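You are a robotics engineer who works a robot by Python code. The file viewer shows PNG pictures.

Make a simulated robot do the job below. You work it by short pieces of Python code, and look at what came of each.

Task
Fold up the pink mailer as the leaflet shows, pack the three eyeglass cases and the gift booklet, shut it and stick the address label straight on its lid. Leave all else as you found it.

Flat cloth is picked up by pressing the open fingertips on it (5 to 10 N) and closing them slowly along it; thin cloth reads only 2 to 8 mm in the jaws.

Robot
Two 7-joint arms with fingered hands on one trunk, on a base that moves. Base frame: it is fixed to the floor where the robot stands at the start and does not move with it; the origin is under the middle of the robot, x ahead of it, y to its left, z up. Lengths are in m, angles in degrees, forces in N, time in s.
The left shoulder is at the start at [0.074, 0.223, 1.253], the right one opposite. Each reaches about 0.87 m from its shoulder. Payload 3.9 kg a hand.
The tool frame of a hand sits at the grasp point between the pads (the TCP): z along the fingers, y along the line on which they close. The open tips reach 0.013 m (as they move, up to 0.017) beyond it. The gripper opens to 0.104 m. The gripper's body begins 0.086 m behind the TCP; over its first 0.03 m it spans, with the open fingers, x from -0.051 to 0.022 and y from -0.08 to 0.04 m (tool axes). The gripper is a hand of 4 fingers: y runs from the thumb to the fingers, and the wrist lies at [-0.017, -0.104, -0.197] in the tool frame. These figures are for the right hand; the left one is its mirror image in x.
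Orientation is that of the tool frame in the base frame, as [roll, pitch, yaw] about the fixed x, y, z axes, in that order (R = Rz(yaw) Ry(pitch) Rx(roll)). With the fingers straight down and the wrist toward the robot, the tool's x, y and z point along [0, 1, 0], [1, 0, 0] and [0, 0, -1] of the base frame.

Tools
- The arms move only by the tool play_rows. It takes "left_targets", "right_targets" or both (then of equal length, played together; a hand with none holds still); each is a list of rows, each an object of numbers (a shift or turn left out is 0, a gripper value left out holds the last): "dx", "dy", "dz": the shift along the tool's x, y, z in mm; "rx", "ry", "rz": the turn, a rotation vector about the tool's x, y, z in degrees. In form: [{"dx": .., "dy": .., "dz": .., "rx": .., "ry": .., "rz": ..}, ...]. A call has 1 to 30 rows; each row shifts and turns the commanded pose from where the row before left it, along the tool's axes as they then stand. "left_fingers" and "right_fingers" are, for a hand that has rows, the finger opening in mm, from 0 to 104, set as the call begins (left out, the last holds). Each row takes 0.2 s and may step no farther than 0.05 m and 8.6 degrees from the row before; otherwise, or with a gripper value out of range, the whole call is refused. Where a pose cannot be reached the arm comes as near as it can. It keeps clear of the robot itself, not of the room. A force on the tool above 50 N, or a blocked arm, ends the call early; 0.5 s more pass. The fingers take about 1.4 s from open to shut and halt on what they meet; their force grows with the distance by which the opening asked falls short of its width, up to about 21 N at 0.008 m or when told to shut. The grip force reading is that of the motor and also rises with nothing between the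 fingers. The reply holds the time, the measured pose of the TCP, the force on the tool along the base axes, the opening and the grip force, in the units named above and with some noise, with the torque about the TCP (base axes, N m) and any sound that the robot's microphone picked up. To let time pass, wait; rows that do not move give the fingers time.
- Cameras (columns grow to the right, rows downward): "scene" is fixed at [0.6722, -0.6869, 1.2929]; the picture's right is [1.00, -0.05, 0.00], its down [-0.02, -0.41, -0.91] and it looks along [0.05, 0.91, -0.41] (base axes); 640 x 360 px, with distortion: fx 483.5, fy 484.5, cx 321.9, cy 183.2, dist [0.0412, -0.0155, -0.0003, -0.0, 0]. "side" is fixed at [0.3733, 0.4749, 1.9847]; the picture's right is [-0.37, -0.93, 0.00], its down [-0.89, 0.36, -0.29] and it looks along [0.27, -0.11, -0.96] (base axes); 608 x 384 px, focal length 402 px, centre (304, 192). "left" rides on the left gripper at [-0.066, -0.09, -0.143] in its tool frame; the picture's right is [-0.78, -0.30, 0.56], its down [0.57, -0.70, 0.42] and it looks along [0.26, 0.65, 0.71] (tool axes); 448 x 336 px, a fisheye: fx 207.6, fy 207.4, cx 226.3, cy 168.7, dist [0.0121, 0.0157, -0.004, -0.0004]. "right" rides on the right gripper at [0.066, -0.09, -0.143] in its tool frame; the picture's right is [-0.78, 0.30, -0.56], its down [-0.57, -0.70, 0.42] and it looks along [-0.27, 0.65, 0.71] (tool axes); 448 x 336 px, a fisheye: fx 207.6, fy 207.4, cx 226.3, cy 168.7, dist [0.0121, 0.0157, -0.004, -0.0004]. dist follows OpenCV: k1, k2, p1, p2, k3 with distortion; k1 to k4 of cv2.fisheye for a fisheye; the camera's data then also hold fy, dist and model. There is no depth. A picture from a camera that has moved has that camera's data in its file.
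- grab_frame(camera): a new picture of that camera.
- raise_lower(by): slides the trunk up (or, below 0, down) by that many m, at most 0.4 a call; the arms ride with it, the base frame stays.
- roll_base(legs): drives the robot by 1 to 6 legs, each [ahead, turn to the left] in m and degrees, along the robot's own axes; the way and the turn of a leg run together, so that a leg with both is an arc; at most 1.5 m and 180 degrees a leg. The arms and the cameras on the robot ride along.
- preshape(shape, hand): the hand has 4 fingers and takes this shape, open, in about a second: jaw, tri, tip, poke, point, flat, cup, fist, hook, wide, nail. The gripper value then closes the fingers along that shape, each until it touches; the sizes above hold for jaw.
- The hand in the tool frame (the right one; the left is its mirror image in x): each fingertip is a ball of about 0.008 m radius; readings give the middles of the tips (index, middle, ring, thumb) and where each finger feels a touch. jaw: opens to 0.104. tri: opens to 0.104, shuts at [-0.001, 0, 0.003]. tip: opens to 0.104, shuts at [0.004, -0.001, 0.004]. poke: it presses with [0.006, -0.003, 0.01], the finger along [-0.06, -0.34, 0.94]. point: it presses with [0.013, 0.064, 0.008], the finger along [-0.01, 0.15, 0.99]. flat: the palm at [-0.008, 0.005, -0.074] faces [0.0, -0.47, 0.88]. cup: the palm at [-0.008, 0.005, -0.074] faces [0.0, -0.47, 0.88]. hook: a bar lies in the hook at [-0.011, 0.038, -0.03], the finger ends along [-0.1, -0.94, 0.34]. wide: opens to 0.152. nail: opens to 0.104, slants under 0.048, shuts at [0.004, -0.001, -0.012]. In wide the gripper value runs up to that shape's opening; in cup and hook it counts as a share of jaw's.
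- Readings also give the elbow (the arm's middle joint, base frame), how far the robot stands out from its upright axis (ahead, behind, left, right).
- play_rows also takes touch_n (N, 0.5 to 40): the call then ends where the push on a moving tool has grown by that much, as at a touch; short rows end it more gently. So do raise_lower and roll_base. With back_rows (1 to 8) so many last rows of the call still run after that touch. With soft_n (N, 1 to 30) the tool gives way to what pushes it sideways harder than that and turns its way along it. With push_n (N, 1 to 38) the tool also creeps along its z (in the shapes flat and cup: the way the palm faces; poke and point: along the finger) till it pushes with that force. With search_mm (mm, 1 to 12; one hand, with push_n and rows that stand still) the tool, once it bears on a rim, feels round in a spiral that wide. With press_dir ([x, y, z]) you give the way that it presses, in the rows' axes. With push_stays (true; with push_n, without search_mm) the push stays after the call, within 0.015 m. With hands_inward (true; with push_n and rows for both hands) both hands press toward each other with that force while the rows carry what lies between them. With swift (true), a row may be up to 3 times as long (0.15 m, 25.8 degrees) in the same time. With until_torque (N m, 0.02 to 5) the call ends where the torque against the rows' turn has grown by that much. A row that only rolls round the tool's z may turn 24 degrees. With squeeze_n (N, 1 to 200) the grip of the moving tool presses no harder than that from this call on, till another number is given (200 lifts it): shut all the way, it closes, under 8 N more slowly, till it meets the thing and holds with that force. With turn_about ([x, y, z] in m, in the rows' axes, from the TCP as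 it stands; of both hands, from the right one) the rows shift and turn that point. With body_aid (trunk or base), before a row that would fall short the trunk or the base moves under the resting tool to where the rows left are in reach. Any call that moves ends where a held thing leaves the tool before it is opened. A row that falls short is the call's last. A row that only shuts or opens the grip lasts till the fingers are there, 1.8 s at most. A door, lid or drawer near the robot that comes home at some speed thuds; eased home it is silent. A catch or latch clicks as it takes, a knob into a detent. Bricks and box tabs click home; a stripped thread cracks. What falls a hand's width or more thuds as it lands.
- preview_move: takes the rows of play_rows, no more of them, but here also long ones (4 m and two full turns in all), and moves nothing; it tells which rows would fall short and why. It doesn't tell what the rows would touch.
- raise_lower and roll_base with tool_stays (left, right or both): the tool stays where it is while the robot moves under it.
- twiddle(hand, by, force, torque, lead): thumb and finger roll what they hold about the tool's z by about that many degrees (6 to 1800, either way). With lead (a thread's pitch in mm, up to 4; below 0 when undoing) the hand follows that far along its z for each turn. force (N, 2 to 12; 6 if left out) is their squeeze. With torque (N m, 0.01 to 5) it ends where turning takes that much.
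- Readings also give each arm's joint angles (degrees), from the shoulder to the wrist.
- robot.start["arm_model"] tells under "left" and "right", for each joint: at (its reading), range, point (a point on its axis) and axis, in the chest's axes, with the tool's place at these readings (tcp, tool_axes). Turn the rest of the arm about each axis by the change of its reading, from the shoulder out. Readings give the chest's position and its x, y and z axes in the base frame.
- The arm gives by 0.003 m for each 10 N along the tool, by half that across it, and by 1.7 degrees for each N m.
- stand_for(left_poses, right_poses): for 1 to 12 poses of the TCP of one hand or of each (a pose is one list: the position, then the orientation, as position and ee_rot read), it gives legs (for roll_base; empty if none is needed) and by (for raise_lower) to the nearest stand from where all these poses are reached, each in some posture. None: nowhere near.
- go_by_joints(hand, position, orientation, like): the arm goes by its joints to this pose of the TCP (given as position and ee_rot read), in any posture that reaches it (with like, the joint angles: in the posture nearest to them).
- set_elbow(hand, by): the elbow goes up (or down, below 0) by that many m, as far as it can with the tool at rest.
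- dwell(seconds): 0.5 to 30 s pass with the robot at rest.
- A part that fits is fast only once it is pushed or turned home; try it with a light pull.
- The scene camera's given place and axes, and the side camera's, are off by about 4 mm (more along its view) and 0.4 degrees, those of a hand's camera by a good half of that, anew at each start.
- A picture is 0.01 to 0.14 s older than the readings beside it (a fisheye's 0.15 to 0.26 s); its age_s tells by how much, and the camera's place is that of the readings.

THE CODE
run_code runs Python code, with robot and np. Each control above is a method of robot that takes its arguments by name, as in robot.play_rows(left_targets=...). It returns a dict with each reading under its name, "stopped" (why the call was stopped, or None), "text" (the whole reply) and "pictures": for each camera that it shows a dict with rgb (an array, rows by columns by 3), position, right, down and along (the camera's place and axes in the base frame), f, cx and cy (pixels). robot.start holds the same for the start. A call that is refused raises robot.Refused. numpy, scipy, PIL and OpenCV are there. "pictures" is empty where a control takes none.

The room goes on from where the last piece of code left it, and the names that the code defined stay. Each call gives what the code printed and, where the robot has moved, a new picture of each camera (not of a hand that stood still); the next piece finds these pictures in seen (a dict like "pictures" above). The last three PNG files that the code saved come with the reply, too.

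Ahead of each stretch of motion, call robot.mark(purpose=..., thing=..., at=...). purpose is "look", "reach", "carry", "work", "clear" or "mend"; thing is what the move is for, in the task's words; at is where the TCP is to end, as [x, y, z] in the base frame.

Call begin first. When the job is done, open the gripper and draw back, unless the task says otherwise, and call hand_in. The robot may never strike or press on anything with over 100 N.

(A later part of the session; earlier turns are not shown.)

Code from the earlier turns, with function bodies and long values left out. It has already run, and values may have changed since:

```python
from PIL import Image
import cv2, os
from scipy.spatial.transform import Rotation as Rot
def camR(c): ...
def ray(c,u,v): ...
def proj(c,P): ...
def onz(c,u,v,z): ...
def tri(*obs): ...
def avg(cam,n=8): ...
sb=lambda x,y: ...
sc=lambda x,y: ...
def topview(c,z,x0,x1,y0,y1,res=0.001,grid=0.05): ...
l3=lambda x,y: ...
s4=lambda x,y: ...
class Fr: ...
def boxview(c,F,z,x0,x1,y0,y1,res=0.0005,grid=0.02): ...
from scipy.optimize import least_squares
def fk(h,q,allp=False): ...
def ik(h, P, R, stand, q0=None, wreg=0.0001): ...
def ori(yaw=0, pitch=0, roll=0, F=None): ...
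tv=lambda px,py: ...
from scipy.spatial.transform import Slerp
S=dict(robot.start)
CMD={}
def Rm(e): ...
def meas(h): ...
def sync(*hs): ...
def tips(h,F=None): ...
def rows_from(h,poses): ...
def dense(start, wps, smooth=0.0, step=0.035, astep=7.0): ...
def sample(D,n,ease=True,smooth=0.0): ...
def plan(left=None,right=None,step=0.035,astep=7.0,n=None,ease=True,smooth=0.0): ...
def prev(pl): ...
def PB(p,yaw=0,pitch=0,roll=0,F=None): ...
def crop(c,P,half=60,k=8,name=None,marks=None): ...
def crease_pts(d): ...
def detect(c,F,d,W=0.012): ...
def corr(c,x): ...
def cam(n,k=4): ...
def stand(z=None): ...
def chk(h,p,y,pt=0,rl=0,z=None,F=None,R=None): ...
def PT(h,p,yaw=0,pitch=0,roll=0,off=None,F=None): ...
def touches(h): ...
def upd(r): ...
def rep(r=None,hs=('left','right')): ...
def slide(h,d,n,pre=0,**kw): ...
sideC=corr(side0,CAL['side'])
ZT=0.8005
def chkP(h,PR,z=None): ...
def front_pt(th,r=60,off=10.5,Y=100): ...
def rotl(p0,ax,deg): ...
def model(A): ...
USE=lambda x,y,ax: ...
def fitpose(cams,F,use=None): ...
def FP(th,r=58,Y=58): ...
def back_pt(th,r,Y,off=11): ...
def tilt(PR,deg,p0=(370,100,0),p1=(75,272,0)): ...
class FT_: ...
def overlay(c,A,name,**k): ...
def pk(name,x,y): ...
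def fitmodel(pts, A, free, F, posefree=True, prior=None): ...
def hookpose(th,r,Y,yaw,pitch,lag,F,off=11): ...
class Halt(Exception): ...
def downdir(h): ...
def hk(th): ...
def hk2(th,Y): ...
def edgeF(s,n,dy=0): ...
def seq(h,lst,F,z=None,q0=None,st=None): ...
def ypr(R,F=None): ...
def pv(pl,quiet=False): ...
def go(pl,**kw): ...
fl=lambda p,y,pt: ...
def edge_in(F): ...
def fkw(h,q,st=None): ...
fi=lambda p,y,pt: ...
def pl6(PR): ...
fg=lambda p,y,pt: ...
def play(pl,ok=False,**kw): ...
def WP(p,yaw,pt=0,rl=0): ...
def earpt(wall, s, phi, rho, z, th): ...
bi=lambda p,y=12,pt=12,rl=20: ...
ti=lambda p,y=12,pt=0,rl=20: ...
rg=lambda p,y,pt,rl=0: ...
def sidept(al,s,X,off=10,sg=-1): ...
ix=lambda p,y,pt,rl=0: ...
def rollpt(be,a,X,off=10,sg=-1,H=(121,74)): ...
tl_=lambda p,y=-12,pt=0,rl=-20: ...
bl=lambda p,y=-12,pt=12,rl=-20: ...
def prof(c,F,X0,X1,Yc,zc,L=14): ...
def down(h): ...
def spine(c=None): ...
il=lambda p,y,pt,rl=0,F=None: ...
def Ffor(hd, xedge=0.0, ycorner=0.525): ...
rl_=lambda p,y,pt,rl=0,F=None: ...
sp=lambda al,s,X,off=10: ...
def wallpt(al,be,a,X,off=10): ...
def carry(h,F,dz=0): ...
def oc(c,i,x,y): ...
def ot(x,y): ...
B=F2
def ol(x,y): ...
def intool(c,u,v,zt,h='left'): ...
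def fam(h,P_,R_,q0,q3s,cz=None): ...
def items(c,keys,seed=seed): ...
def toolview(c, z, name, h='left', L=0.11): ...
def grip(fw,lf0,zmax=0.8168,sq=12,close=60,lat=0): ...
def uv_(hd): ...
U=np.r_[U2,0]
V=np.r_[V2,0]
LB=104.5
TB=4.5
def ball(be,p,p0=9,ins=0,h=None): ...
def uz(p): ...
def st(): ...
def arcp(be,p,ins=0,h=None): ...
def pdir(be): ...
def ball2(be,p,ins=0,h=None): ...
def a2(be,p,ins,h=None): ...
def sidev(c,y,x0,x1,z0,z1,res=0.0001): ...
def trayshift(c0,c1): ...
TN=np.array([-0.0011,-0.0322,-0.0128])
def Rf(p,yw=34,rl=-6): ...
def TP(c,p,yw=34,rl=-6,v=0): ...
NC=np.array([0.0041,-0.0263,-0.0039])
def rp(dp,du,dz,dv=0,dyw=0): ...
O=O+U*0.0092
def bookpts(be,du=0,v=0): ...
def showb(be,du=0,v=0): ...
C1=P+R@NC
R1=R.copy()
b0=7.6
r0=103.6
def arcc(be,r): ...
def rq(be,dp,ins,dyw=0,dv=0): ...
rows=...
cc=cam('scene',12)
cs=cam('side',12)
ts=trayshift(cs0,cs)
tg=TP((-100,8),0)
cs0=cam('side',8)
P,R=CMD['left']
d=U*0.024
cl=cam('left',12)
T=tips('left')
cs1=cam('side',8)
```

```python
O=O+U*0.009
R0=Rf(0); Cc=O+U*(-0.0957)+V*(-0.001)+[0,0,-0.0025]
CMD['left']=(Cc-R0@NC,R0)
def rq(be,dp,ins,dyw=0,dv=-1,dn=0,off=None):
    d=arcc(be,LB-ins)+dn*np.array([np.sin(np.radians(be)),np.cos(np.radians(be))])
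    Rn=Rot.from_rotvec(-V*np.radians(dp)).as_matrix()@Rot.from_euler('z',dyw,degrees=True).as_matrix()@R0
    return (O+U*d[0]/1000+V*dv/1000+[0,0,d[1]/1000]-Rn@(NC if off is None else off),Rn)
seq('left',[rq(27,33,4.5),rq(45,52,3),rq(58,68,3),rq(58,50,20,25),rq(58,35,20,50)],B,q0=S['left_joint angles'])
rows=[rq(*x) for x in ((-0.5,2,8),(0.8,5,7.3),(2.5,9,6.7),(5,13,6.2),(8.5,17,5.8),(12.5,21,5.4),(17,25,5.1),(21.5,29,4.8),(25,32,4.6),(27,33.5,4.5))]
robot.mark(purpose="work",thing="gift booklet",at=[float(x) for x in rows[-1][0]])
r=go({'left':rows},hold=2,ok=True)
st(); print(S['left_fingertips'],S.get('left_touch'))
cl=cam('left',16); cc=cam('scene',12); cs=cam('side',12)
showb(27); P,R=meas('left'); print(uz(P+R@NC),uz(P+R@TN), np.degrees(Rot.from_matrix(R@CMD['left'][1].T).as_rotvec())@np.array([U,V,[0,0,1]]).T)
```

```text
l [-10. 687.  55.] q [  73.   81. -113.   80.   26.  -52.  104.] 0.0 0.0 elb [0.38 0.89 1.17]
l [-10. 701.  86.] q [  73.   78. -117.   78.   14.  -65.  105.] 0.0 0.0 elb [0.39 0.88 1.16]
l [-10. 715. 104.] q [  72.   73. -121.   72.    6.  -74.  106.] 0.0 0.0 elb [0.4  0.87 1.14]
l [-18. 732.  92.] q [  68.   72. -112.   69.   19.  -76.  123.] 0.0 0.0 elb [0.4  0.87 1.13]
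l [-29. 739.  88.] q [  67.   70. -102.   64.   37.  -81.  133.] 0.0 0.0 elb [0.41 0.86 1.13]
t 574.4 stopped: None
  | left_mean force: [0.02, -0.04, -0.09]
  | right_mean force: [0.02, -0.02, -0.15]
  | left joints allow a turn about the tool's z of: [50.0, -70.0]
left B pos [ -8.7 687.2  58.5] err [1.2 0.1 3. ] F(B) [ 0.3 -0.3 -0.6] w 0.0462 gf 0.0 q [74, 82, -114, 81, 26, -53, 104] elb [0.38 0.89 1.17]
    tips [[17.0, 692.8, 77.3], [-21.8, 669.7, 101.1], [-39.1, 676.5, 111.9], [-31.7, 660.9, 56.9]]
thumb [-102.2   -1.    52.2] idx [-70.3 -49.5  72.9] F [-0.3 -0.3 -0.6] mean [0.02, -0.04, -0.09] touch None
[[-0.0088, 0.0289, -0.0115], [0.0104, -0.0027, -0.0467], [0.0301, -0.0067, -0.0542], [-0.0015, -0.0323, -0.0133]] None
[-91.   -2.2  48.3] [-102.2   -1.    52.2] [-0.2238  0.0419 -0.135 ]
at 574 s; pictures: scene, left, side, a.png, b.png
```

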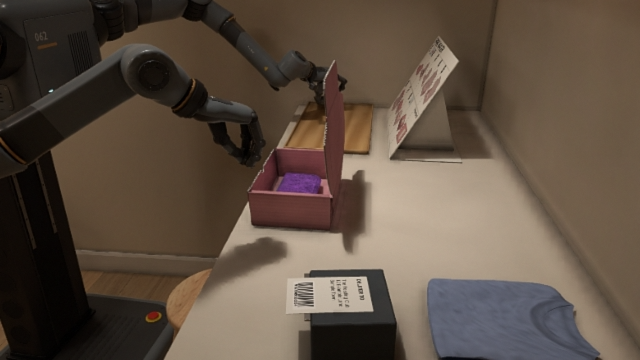

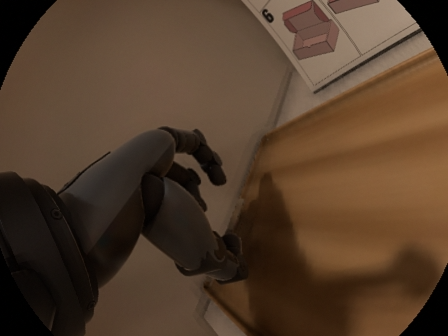

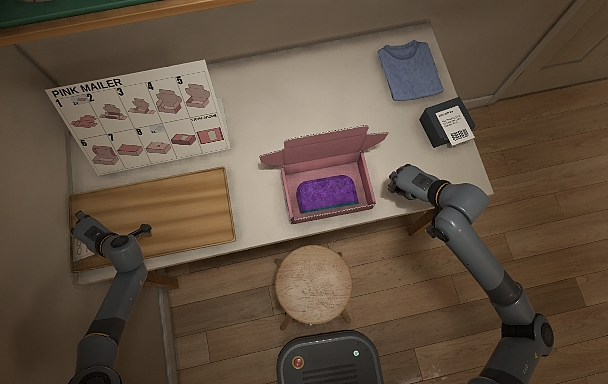

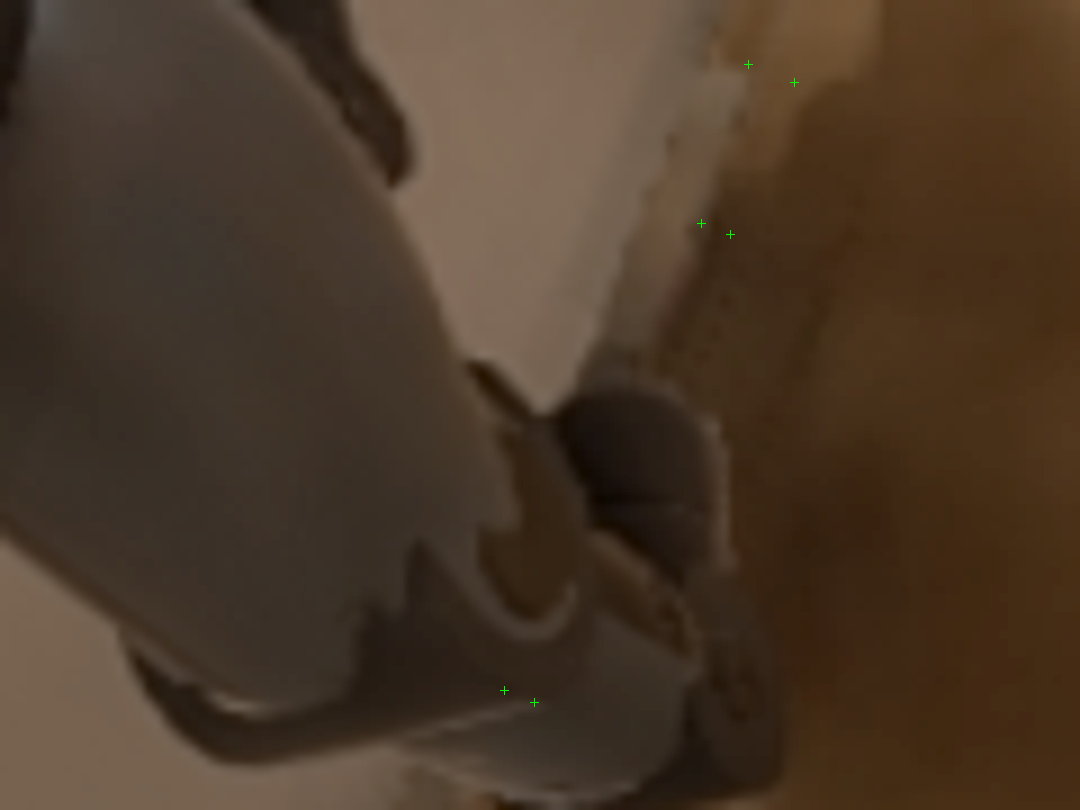

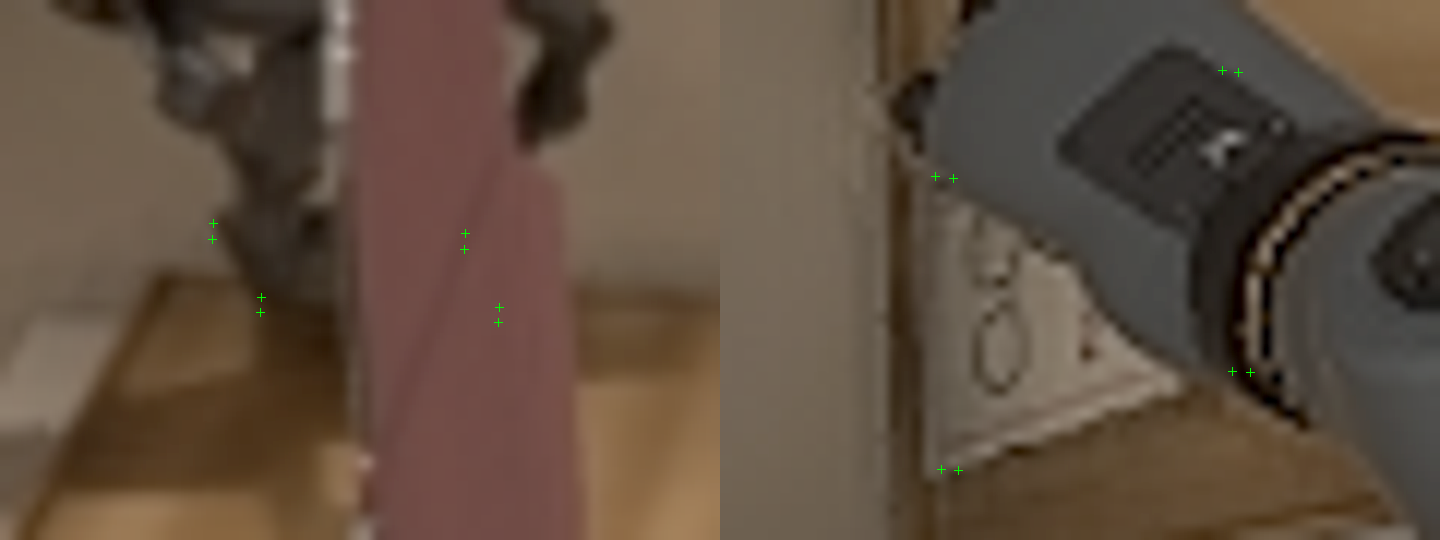

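```python
rows=[rq(*x) for x in ((27,33.5,7),(28.5,35,8.3),(31.5,37.5,9),(35.5,40,9.5),(39.5,43,10),(43.5,46,11),(46.5,48,14),(48.5,49,19),(49.5,48.5,24),(50,47.5,28))]
robot.mark(purpose="work",thing="gift booklet",at=[float(x) for x in rows[-1][0]])
r=go({'left':rows},hold=1,ok=True)
st(); print(S['left_fingertips'],S.get('left_touch'))
cl=cam('left',16); cc=cam('scene',12); cs=cam('side',12)
showb(51); P,R=meas('left'); print(uz(P+R@NC),uz(P+R@TN))
```

```text
t 576.7 stopped: None
  | left joints allow a turn about the tool's z of: [60.0, -70.0]
left B pos [-10.6 723.4  74.4] err [-1.  -0.4  2.3] F(B) [ 0.7  0.4 -0.8] w 0.0462 gf 0.1 q [72, 79, -116, 75, 16, -59, 106] elb [0.38 0.89 1.16]
    tips [[15.1, 724.3, 94.0], [-23.5, 695.8, 111.4], [-40.8, 699.6, 123.5], [-34.6, 699.7, 67.0]]
thumb [-64.9   1.   61.8] idx [-38.8 -47.3  89.6] F [ 0.5 -0.7 -0.8] mean [0.02, -0.04, -0.09] touch None
[[-0.0088, 0.0289, -0.0115], [0.0104, -0.0027, -0.0467], [0.0301, -0.0067, -0.0542], [0.0005, -0.032, -0.0128]] None
[-53.1  -0.   60.8] [-64.9   1.   61.8]
at 577 s; pictures: scene, left, side, a.png, b.png
```

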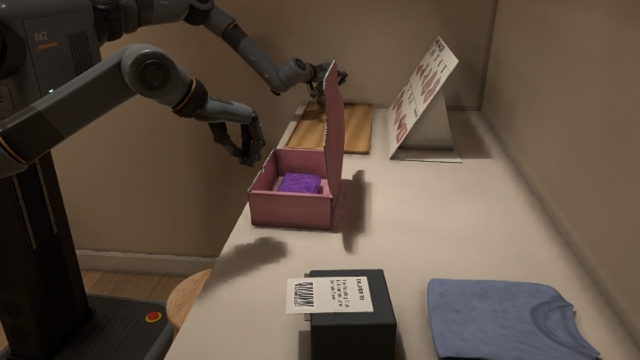

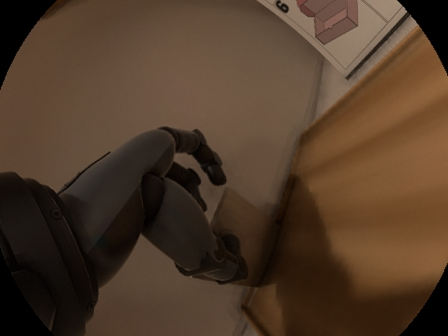

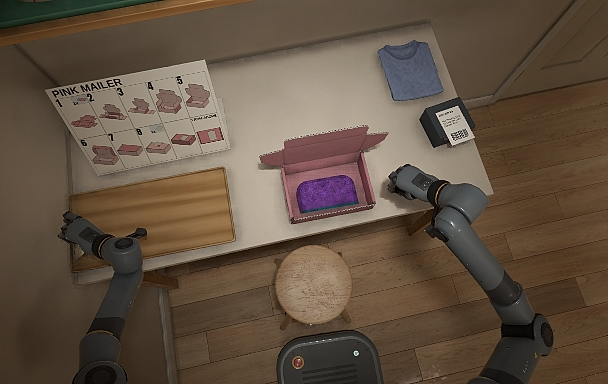

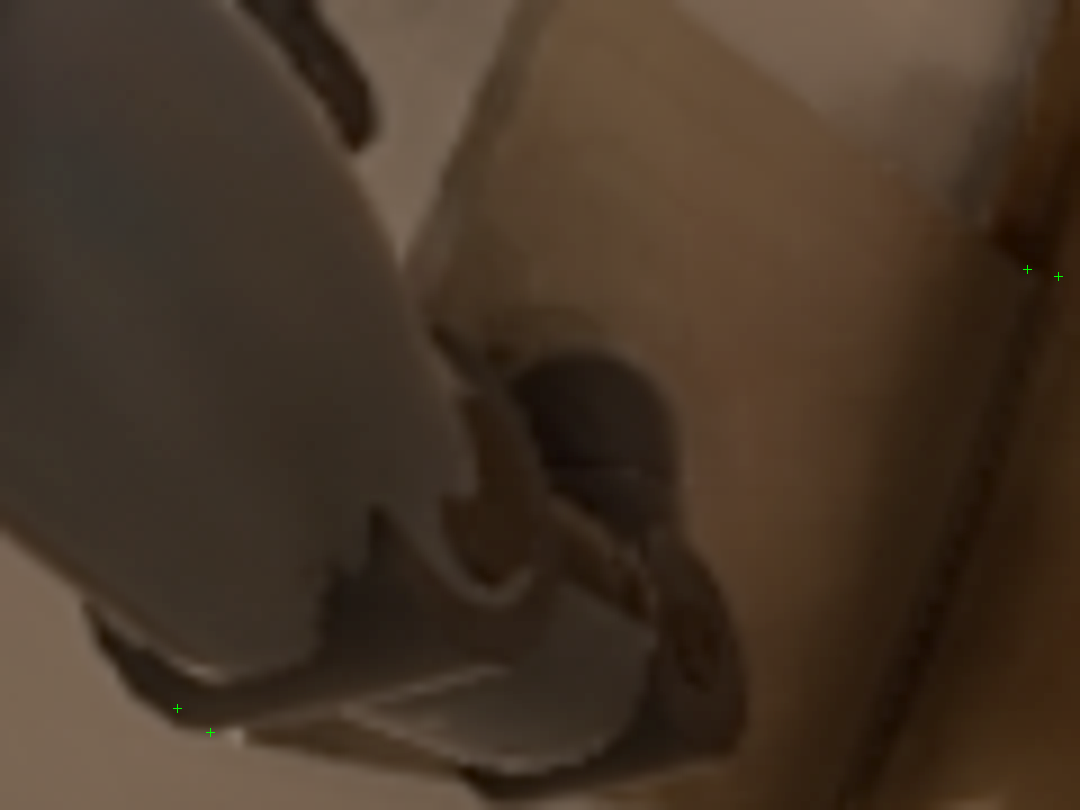

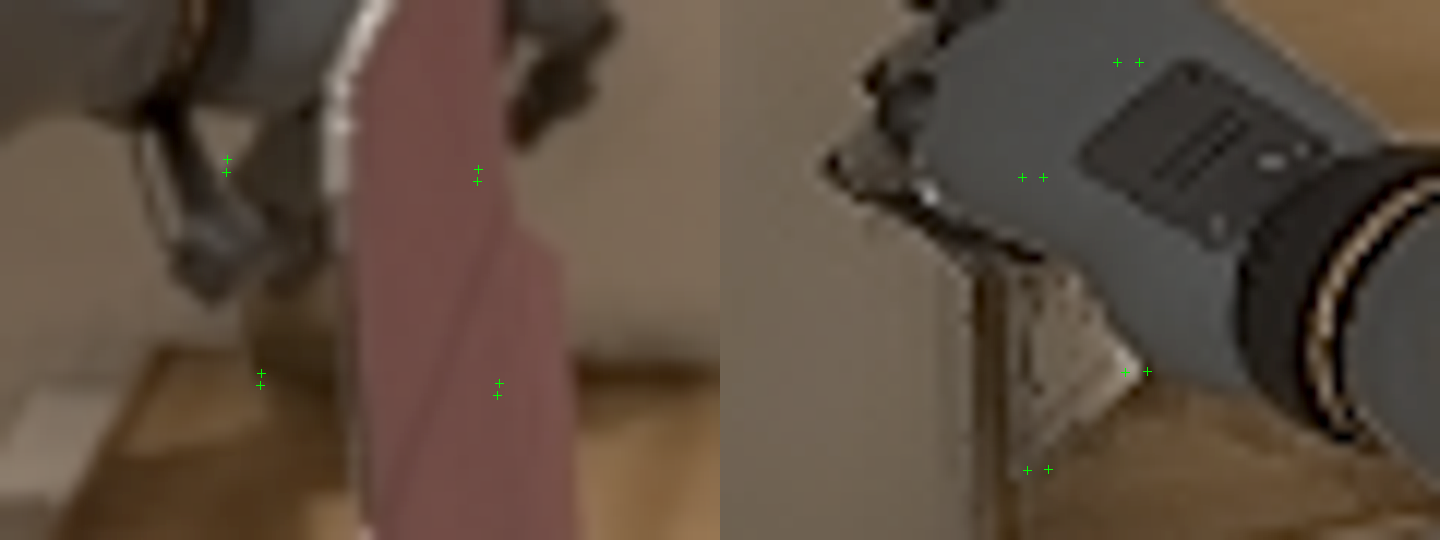

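```python
P,R=CMD['left']; Cb=P+R@TN; print(uz(Cb))
be=np.radians(50); ax=U*np.cos(be)-np.array([0,0,np.sin(be)]); nn=U*np.sin(be)+np.array([0,0,np.cos(be)])
Re=Rot.from_rotvec(-V*np.radians(41)).as_matrix()@ori(90,0,0)
Ce=Cb+ax*0.002-V*0.002
sl=Slerp([0,1],Rot.from_matrix([R,Re])); n=9
fr=[0.06,0.18,0.31,0.44,0.57,0.7,0.83,0.94,1]
rows=[((Cb+(Ce-Cb)*f)-sl(f).as_matrix()@TN,sl(f).as_matrix()) for f in fr]
robot.mark(purpose="reach",thing="gift booklet",at=[float(x) for x in rows[-1][0]-Re[:,1]*0.02])
r=go({'left':rows},ok=True); st()
cl=cam('left',8); T=tips('left'); crop(cl,(T[3]+T[0])/2,half=90,k=6,name='a.png',marks=bookpts(51))
```

```text
[-64.4   0.1  59.7]
t 579.0 stopped: None
  | left joints allow a turn about the tool's z of: [110.0, -20.0]
left B pos [-40.  734.   72.2] err [-2.3  1.4 -1.2] F(B) [ 0.4 -0.7  0.5] w 0.0463 gf 0.0 q [65, 60, -104, 53, 39, -89, 135] elb [0.43 0.83 1.1 ]
    tips [[-37.0, 749.0, 100.7], [-49.9, 699.8, 104.3], [-68.5, 689.1, 104.7], [-34.4, 701.8, 61.1]]
thumb [-61.7   0.3  56.8] idx [-14.6   5.   96.3] F [-0.7 -0.5  0.5] mean [0.02, -0.04, -0.09] touch None
at 579 s; pictures: scene, left, side, a.png
```

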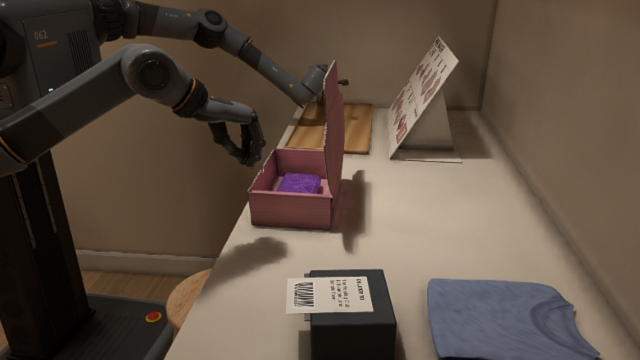

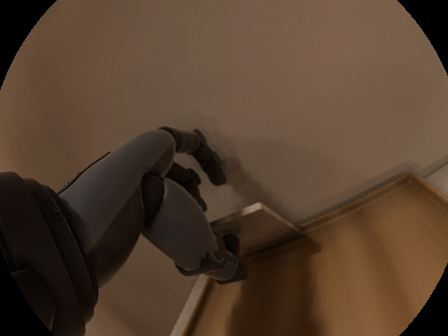

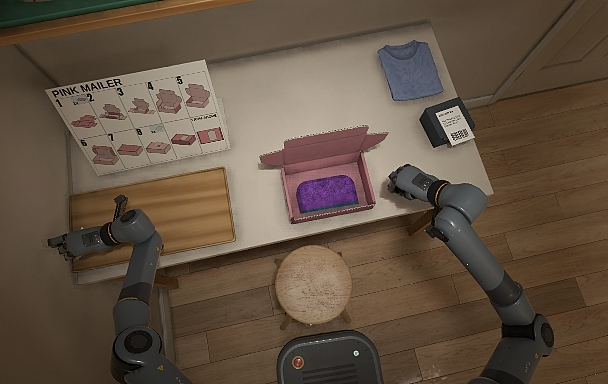

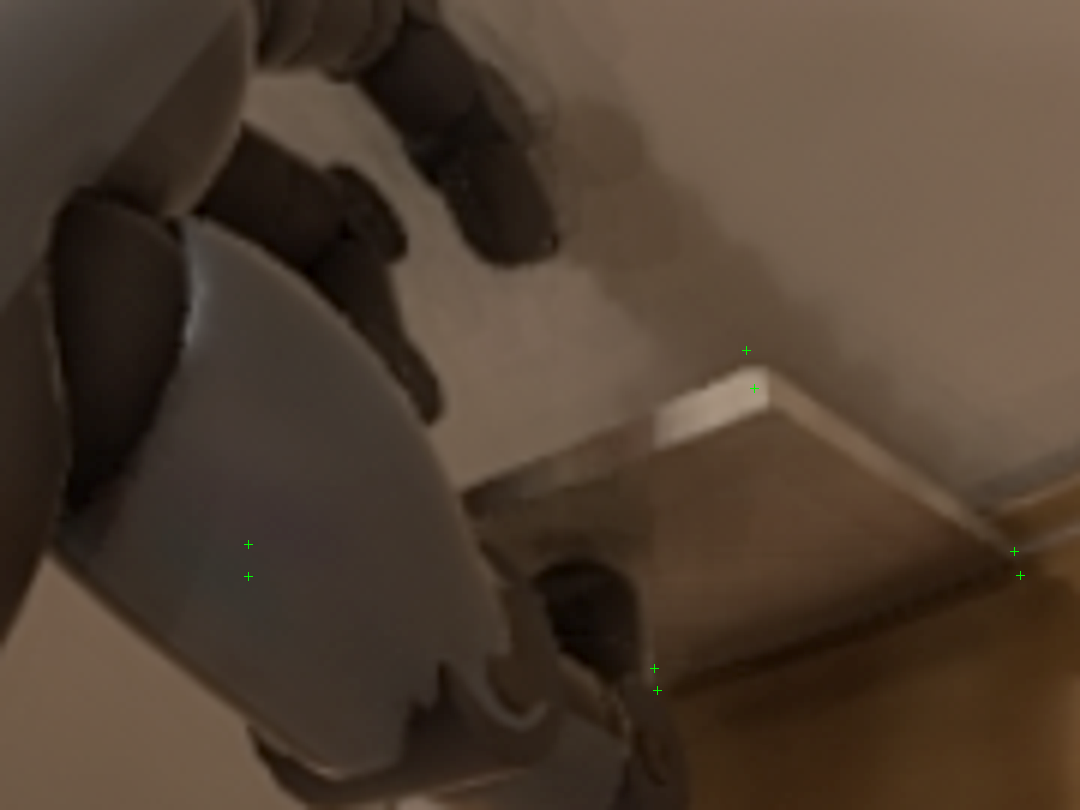

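```python
P,R=CMD['left']; d=-R[:,1]*0.020-R[:,2]*0.004
r=go({'left':[(P+d*f,R) for f in (0.35,0.7,1,1,1,1)]},lf=0,squeeze_n=12,ok=True); st(); print(S['left_fingertips'],S.get('left_touch'))
cl=cam('left',8); T=tips('left'); crop(cl,(T[3]+T[0])/2,half=90,k=6,name='a.png',marks=bookpts(50))
```

```text
t 580.6 stopped: None
  | left_mean force: [-0.04, 0.24, -0.07]
  | left_touch: [-, -, -, [-0.0027, -0.0103, -0.0137]]
  | right_mean force: [-0.03, 0.17, -0.07]
  | left joints allow a turn about the tool's z of: [120.0, -20.0]
left B pos [-34.8 714.7  63.6] err [-0.9 -0.4  0. ] F(B) [-0.3 -0.4  0.6] w 0.0117 gf 0.5 q [65, 58, -103, 53, 39, -90, 136] elb [0.43 0.82 1.09]
    tips [[-28.8, 714.4, 78.4], [-45.7, 681.4, 93.6], [-63.2, 669.8, 96.3], [-31.7, 691.8, 61.3]]
    touch(B) left [None, None, None, [-30.2, 698.5, 67.6]]
thumb [-80.9  -5.1  48.3] idx [-49.2  -3.6  74. ] F [-0.4  0.3  0.6] mean [-0.04, 0.24, -0.07] touch [None, None, None, [-65.1, -2.3, 63.2]]
[[-0.0078, 0.0081, -0.0114], [0.0116, -0.0032, -0.0445], [0.0301, -0.0067, -0.0542], [0.0005, -0.019, -0.0133]] [None, None, None, [-0.0027, -0.0103, -0.0137]]
at 581 s; pictures: scene, left, side, a.png
```

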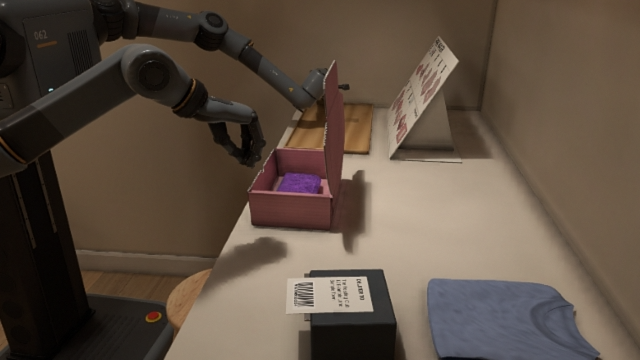

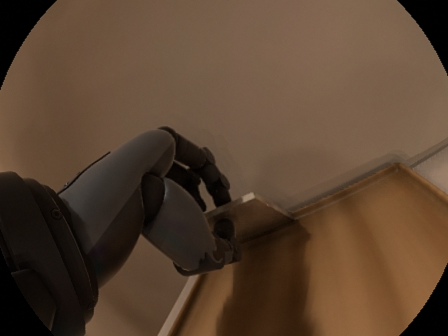

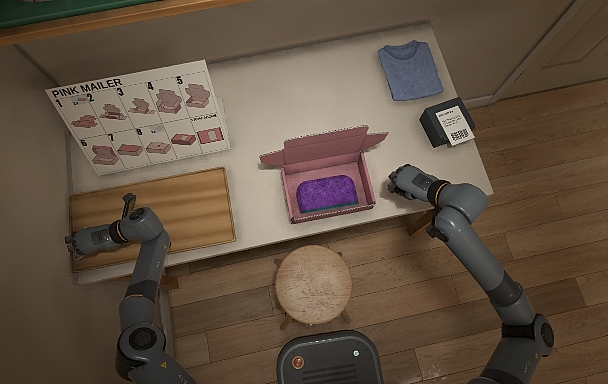

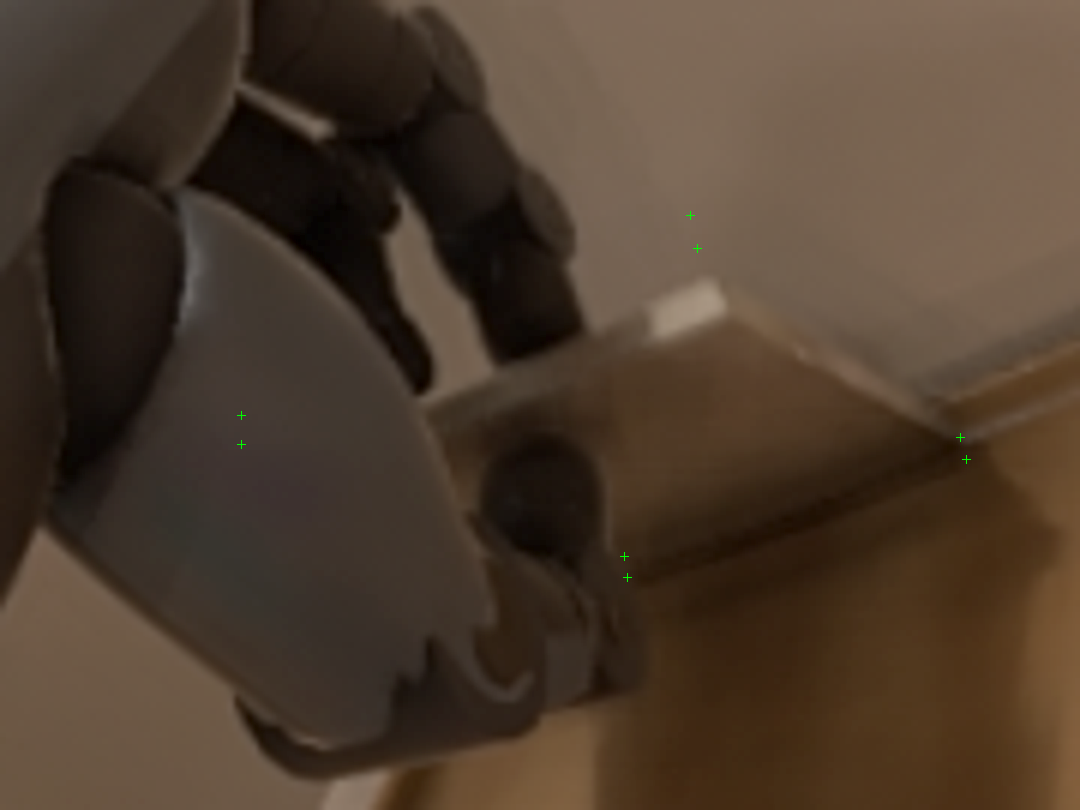

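```python
P,R=CMD['left']
r=go({'left':[(P+R[:,1]*x,R) for x in (0.0,0.0,0.0,0.0)]},lf=0,ok=True); st(); print(S['left_fingertips'],S.get('left_touch'))
cl=cam('left',8); T=tips('left'); crop(cl,(T[3]+T[0])/2,half=90,k=6,name='a.png',marks=bookpts(50))
```

```text
t 582.2 stopped: None
  | left_mean force: [-0.19, -0.85, 1.02]
  | left_touch: [[-0.002, -0.0029, -0.0081], -, -, [-0.002, -0.0095, -0.0147]]
  | right_mean force: [-0.19, -0.02, 0.01]
  | left joints allow a turn about the tool's z of: [120.0, -20.0]
left B pos [-35.8 714.6  63.8] err [-1.9 -0.5  0.2] F(B) [-0.3  0.   1.8] w 0.0011 gf 11.8 q [65, 58, -103, 53, 39, -90, 136] elb [0.43 0.82 1.09]
    tips [[-29.6, 709.0, 76.4], [-46.9, 676.8, 104.0], [-64.4, 663.2, 103.4], [-32.2, 695.2, 63.8]]
    touch(B) left [[-33.3, 707.4, 68.3], None, None, [-32.1, 698.2, 69.0]]
thumb [-81.   -4.1  48.3] idx [-54.6  -2.8  72. ] F [0.  0.3 1.8] mean [-0.19, -0.85, 1.02] touch [[-56.2, 0.9, 63.9], None, None, [-65.4, -0.5, 64.6]]
[[-0.0069, 0.0028, -0.0132], [0.0111, 0.0002, -0.0552], [0.0304, -0.0068, -0.0637], [-0.0008, -0.0151, -0.0128]] [[-0.002, -0.0029, -0.0081], None, None, [-0.002, -0.0095, -0.0147]]
at 582 s; pictures: scene, left, side, a.png
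```

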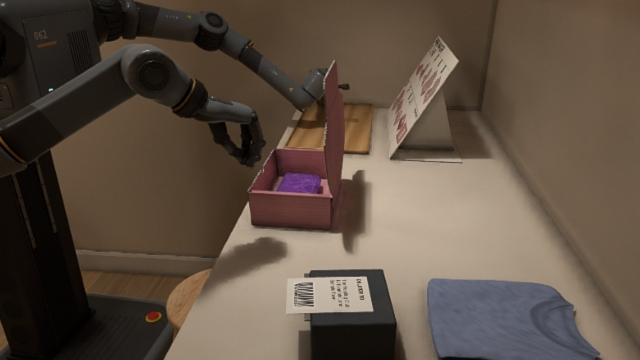

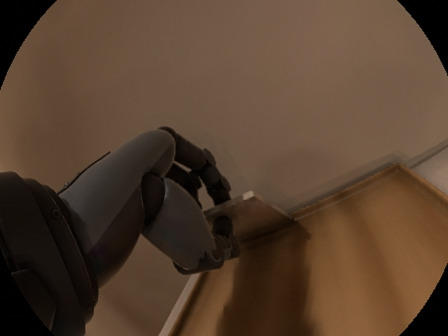

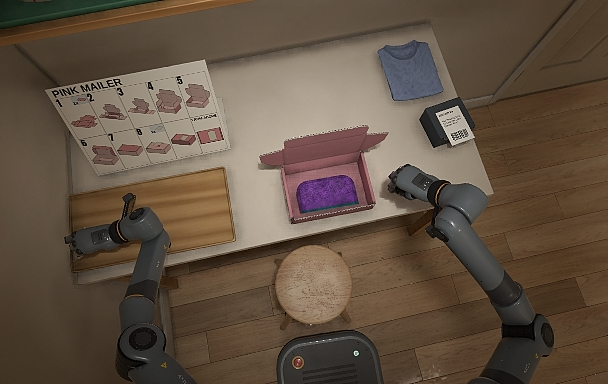

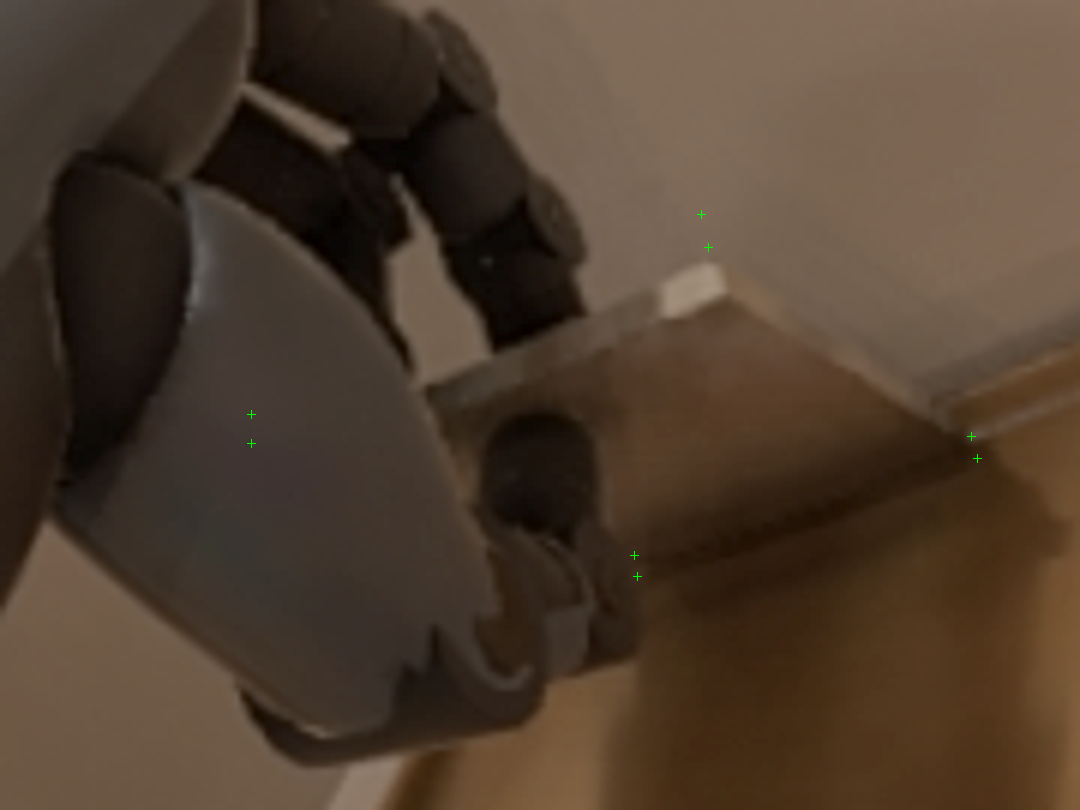

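```python
P,R=CMD['left']
t2=WP([0.73,0.84,0.945],55,20)
robot.mark(purpose="carry",thing="gift booklet",at=[float(x) for x in t2[0]])
r=go(plan(left=[(P-U*0.010+[0,0,0.018],R),t2],smooth=0.5),ok=True); print(S['left_fingertips'],S.get('left_touch'))
cl=cam('left',8); T=tips('left'); _,g=crop(cl,(T[3]+T[0])/2+meas('left')[1][:,2]*0.02,half=90,k=6,name='a.png'); print(g)
```

```text
t 584.3 stopped: None
  | left_touch: [[-0.0044, -0.0041, -0.0093], -, -, [-0.0024, -0.0087, -0.0089]]
  | left joints allow a turn about the tool's z of: [260.0, -70.0]
left B pos [-58.1 557.  143.6] err [-1.3 -0.7 -0.9] F(B) [-0.5  0.3  0.2] w 0.0001 gf 12.6 q [77, 90, -97, 110, 39, -85, 119] elb [0.35 0.91 1.2 ]
    tips [[-52.6, 552.4, 157.0], [-76.4, 541.9, 196.9], [-96.4, 545.7, 202.0], [-65.7, 541.1, 150.6]]
    touch(B) left [[-56.9, 548.8, 150.9], None, None, [-60.5, 545.8, 149.0]]
[[-0.0069, 0.0028, -0.0132], [0.0105, -0.0017, -0.0574], [0.0303, -0.0043, -0.0638], [0.0005, -0.0142, -0.0126]] [[-0.0044, -0.0041, -0.0093], None, None, [-0.0024, -0.0087, -0.0089]]
(146, 151, 6)
at 584 s; pictures: scene, left, side, a.png
```

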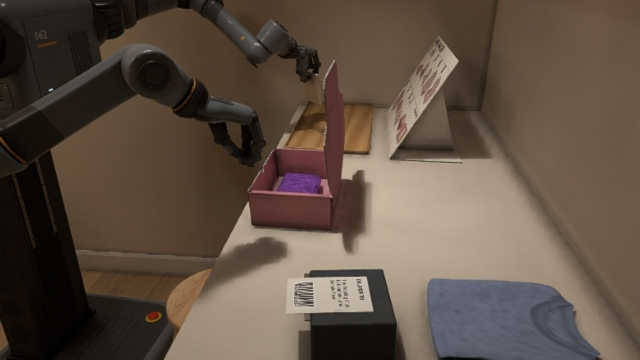

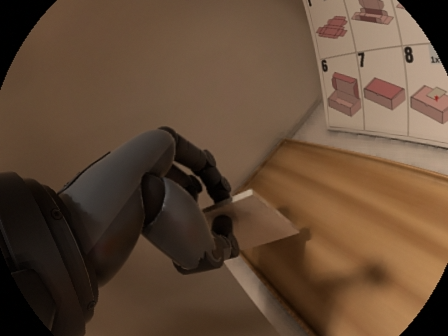

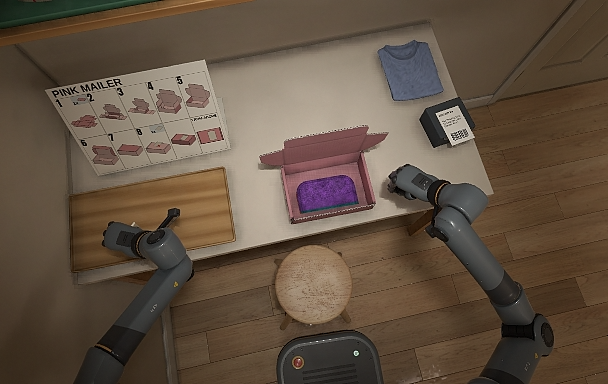

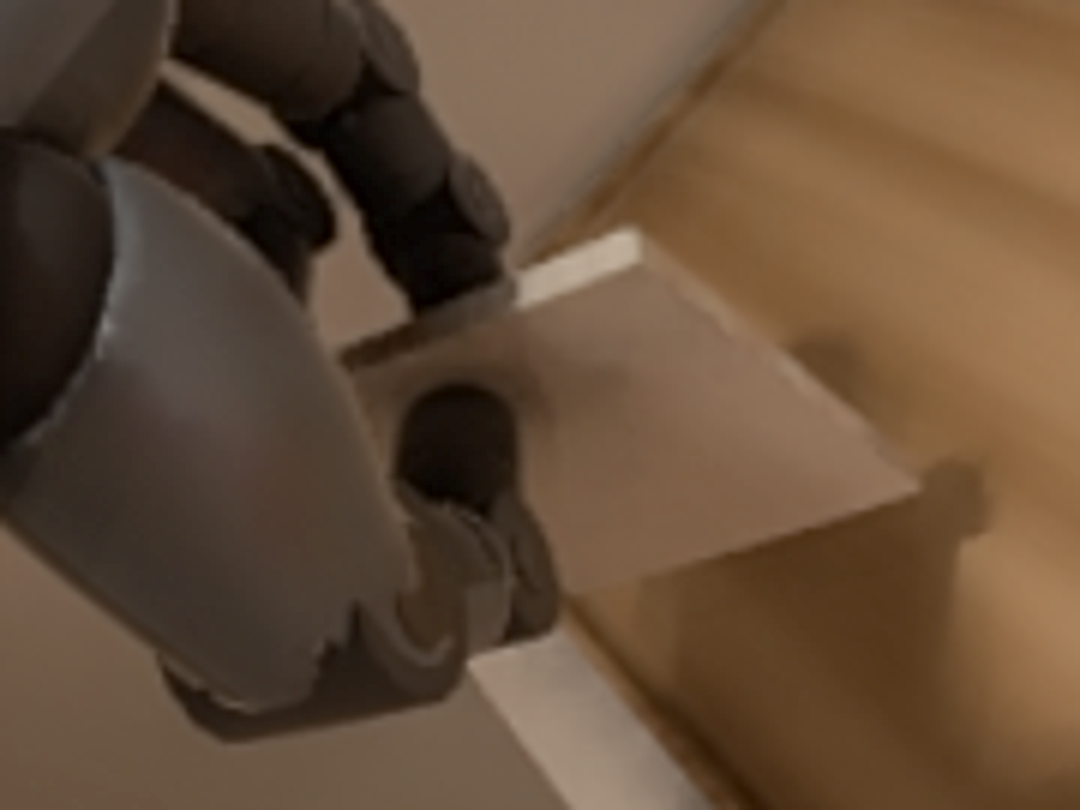

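```python
P,R=meas('left')
px=lambda x,y:np.array([146+x/6-0.5,151+y/6-0.5])
def bk(x):
    Rb=Rot.from_rotvec(x[3:]).as_matrix()
    return lambda w,t,s:(x[:3]+Rb@np.array([w,t,s]))/1000
def res(x):
    f=bk(x); pr=lambda *a:proj(cl,P+R@f(*a))[0]
    def ld(a,b,q): d=b-a; d/=np.linalg.norm(d); return d[0]*(q-a)[1]-d[1]*(q-a)[0]
    Rb=Rot.from_rotvec(x[3:]).as_matrix()
    return np.r_[pr(-36.5,0,0)-px(641,262),pr(-36.5,4.5,0)-px(637,228),pr(-36.5,0,104.5)-px(920,487),ld(pr(0,0,0),pr(20,0,0),px(352,372)),ld(pr(20,0,104.5),pr(36,0,104.5),px(565,597)),0.5*(np.array([-2.4,-8,-9])-x[:3])@Rb[:,1]]
s_=least_squares(res,[0,-7,-32,0,0,0.01]); print(s_.x[:3],np.degrees(s_.x[3:]),np.round(s_.fun,1))
BKp=s_.x[:3]/1000; BKR=Rot.from_rotvec(s_.x[3:]).as_matrix()
def bkpose(far,slope,yw):
    # booklet's far bottom edge centre at B point, sloping down toward heading yw
    Rw=ori(yw,90-slope,0,B); Rt=Rw@BKR.T
    return (B.w(np.array(far)/1000)-Rt@(BKp+BKR@np.array([0,0,0.1045])),Rt)
HP={'wrist':(0.017,-0.104,-0.197),'cam':(-0.066,-0.09,-0.143),'thumbbase':(0,-0.08,-0.086),'thumbbase2':(0,-0.08,-0.116),'thumbIP':(0.003,-0.045,-0.012),'thumbMP':(0,-0.058,-0.045),'ringside':(0.051,0,-0.09),'knuck':(0,0.045,-0.06),'tcp':(0,0,0)}
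for sl_,yw in ((40,-90),(32,-90),(35,-75)):
    Pq,Rq=bkpose((-4,-68,29),sl_,yw); print(sl_,yw,ypr(Rq),{k:(B.b(Pq+Rq@np.array(v))*1000).round().tolist() for k,v in HP.items()})
seq('left',[WP([0.68,0.68,0.97],0,15),WP([0.66,0.50,0.99],-55,30),bkpose((-4,-10,105),45,-85),bkpose((-4,-68,29),35,-90)],B,q0=S['left_joint angles'])
```

```text
[  0.0999  -5.833  -25.4148] [ 5.5726 -0.6249 13.3029] [ 0.  -0.3 -0.1 -0.1  0.   0.3  0.4 -0.3  0. ]
40 -90 (np.float64(-81.4), np.float64(54.8), np.float64(-10.2)) {'wrist': [-14.0, 210.0, 111.0], 'cam': [-90.0, 145.0, 107.0], 'thumbbase': [-22.0, 103.0, 71.0], 'thumbbase2': [-23.0, 127.0, 88.0], 'thumbIP': [-10.0, 23.0, 57.0], 'thumbMP': [-16.0, 57.0, 65.0], 'ringside': [45.0, 70.0, 128.0], 'knuck': [7.0, 13.0, 157.0], 'tcp': [-2.0, -12.0, 86.0]}
32 -90 (np.float64(-82.9), np.float64(62.9), np.float64(-11.3)) {'wrist': [-14.0, 218.0, 72.0], 'cam': [-90.0, 154.0, 76.0], 'thumbbase': [-22.0, 107.0, 47.0], 'thumbbase2': [-23.0, 134.0, 60.0], 'thumbIP': [-10.0, 26.0, 44.0], 'thumbMP': [-16.0, 61.0, 48.0], 'ringside': [45.0, 82.0, 108.0], 'knuck': [7.0, 30.0, 144.0], 'tcp': [-2.0, -5.0, 78.0]}
35 -75 (np.float64(-67.3), np.float64(59.9), np.float64(-10.9)) {'wrist': [-87.0, 204.0, 87.0], 'cam': [-144.0, 121.0, 88.0], 'thumbbase': [-67.0, 95.0, 56.0], 'thumbbase2': [-74.0, 120.0, 71.0], 'thumbIP': [-34.0, 20.0, 49.0], 'thumbMP': [-49.0, 52.0, 54.0], 'ringside': [6.0, 86.0, 116.0], 'knuck': [-17.0, 23.0, 149.0], 'tcp': [-18.0, -9.0, 81.0]}
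l [-76. 391. 170.] q [ 78. 104. -96. 131.  31. -49.  90.] 0.0 0.0 elb [0.29 0.94 1.22]
l [-62. 211. 190.] q [ 65.  91. -81. 120.  18.  -2.  71.] 0.0 0.0 elb [0.34 0.92 1.18]
l [ -7.  41. 167.] q [ 67.  51. -85.  77.  23.  38.  65.] 0.0 0.0 elb [0.45 0.78 1.09]
l [-2. -7. 81.] q [ 62.  27. -88.  46.  29.  58.  57.] 0.0 0.0 elb [0.44 0.68 1.02]
at 584 s; pictures: none, as the robot has not moved
```

```python
cs=cam('side',8)
im=topview(cs,ZT+0.028,0.55,0.82,0.10,0.46,res=0.0004,grid=0.02)
for q in ((-4,-85,28),(-4,20,28),(-50,0,28),(42,0,28),(0,87,28),(0,-87,28)):
    w=B.w(np.array(q)/1000); cv2.drawMarker(im,(int((0.46-w[1])/0.0004),int((0.82-w[0])/0.0004)),(0,255,0),cv2.MARKER_CROSS,9,1)
Image.fromarray(im).save('b.png')
tg=bkpose((-4,-78,45),41,-90)
robot.mark(purpose="carry",thing="gift booklet",at=[float(x) for x in tg[0]])
pl=plan(left=[WP([0.69,0.68,0.975],0,18),WP([0.67,0.50,0.995],-55,32),bkpose((-4,-15,105),45,-85),tg],smooth=0.7)
r=go(pl,ok=True); print(S.get('left_touch'))
cl=cam('left',8); P,R=meas('left')
Pb=np.array([P+R@(BKp+BKR@np.array([w,0,s])/1000) for w in (-36.5,36.5) for s in (0,104.5)]); print((B.b(Pb)*1000).round())
crop(cl,P+R[:,2]*0.03,half=110,k=5,name='a.png',marks=Pb)
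```

```text
t 589.7 stopped: None
  | left_touch: [[-0.0038, -0.0038, -0.0099], -, -, [-0.0035, -0.0097, -0.0109]]
  | left joints allow a turn about the tool's z of: [20.0, -200.0]
left B pos [ -3.9 -23.8 106.4] err [-1.7 -0.7  3. ] F(B) [-0.1  0.2 -0.3] w 0.0001 gf 11.9 q [58, 28, -71, 51, 3, 48, 71] elb [0.44 0.69 1.01]
    tips [[-11.0, -14.5, 115.8], [4.4, 25.4, 136.6], [22.9, 35.2, 134.9], [-8.8, -5.8, 103.2]]
    touch(B) left [[-8.7, -14.2, 109.8], None, None, [-9.8, -10.1, 105.6]]
[[-0.0038, -0.0038, -0.0099], None, None, [-0.0035, -0.0097, -0.0109]]
[[-42.  -0. 116.]
 [-42. -79.  48.]
 [ 31.   0. 117.]
 [ 31. -79.  48.]]
at 590 s; pictures: scene, left, side, b.png, a.png
```

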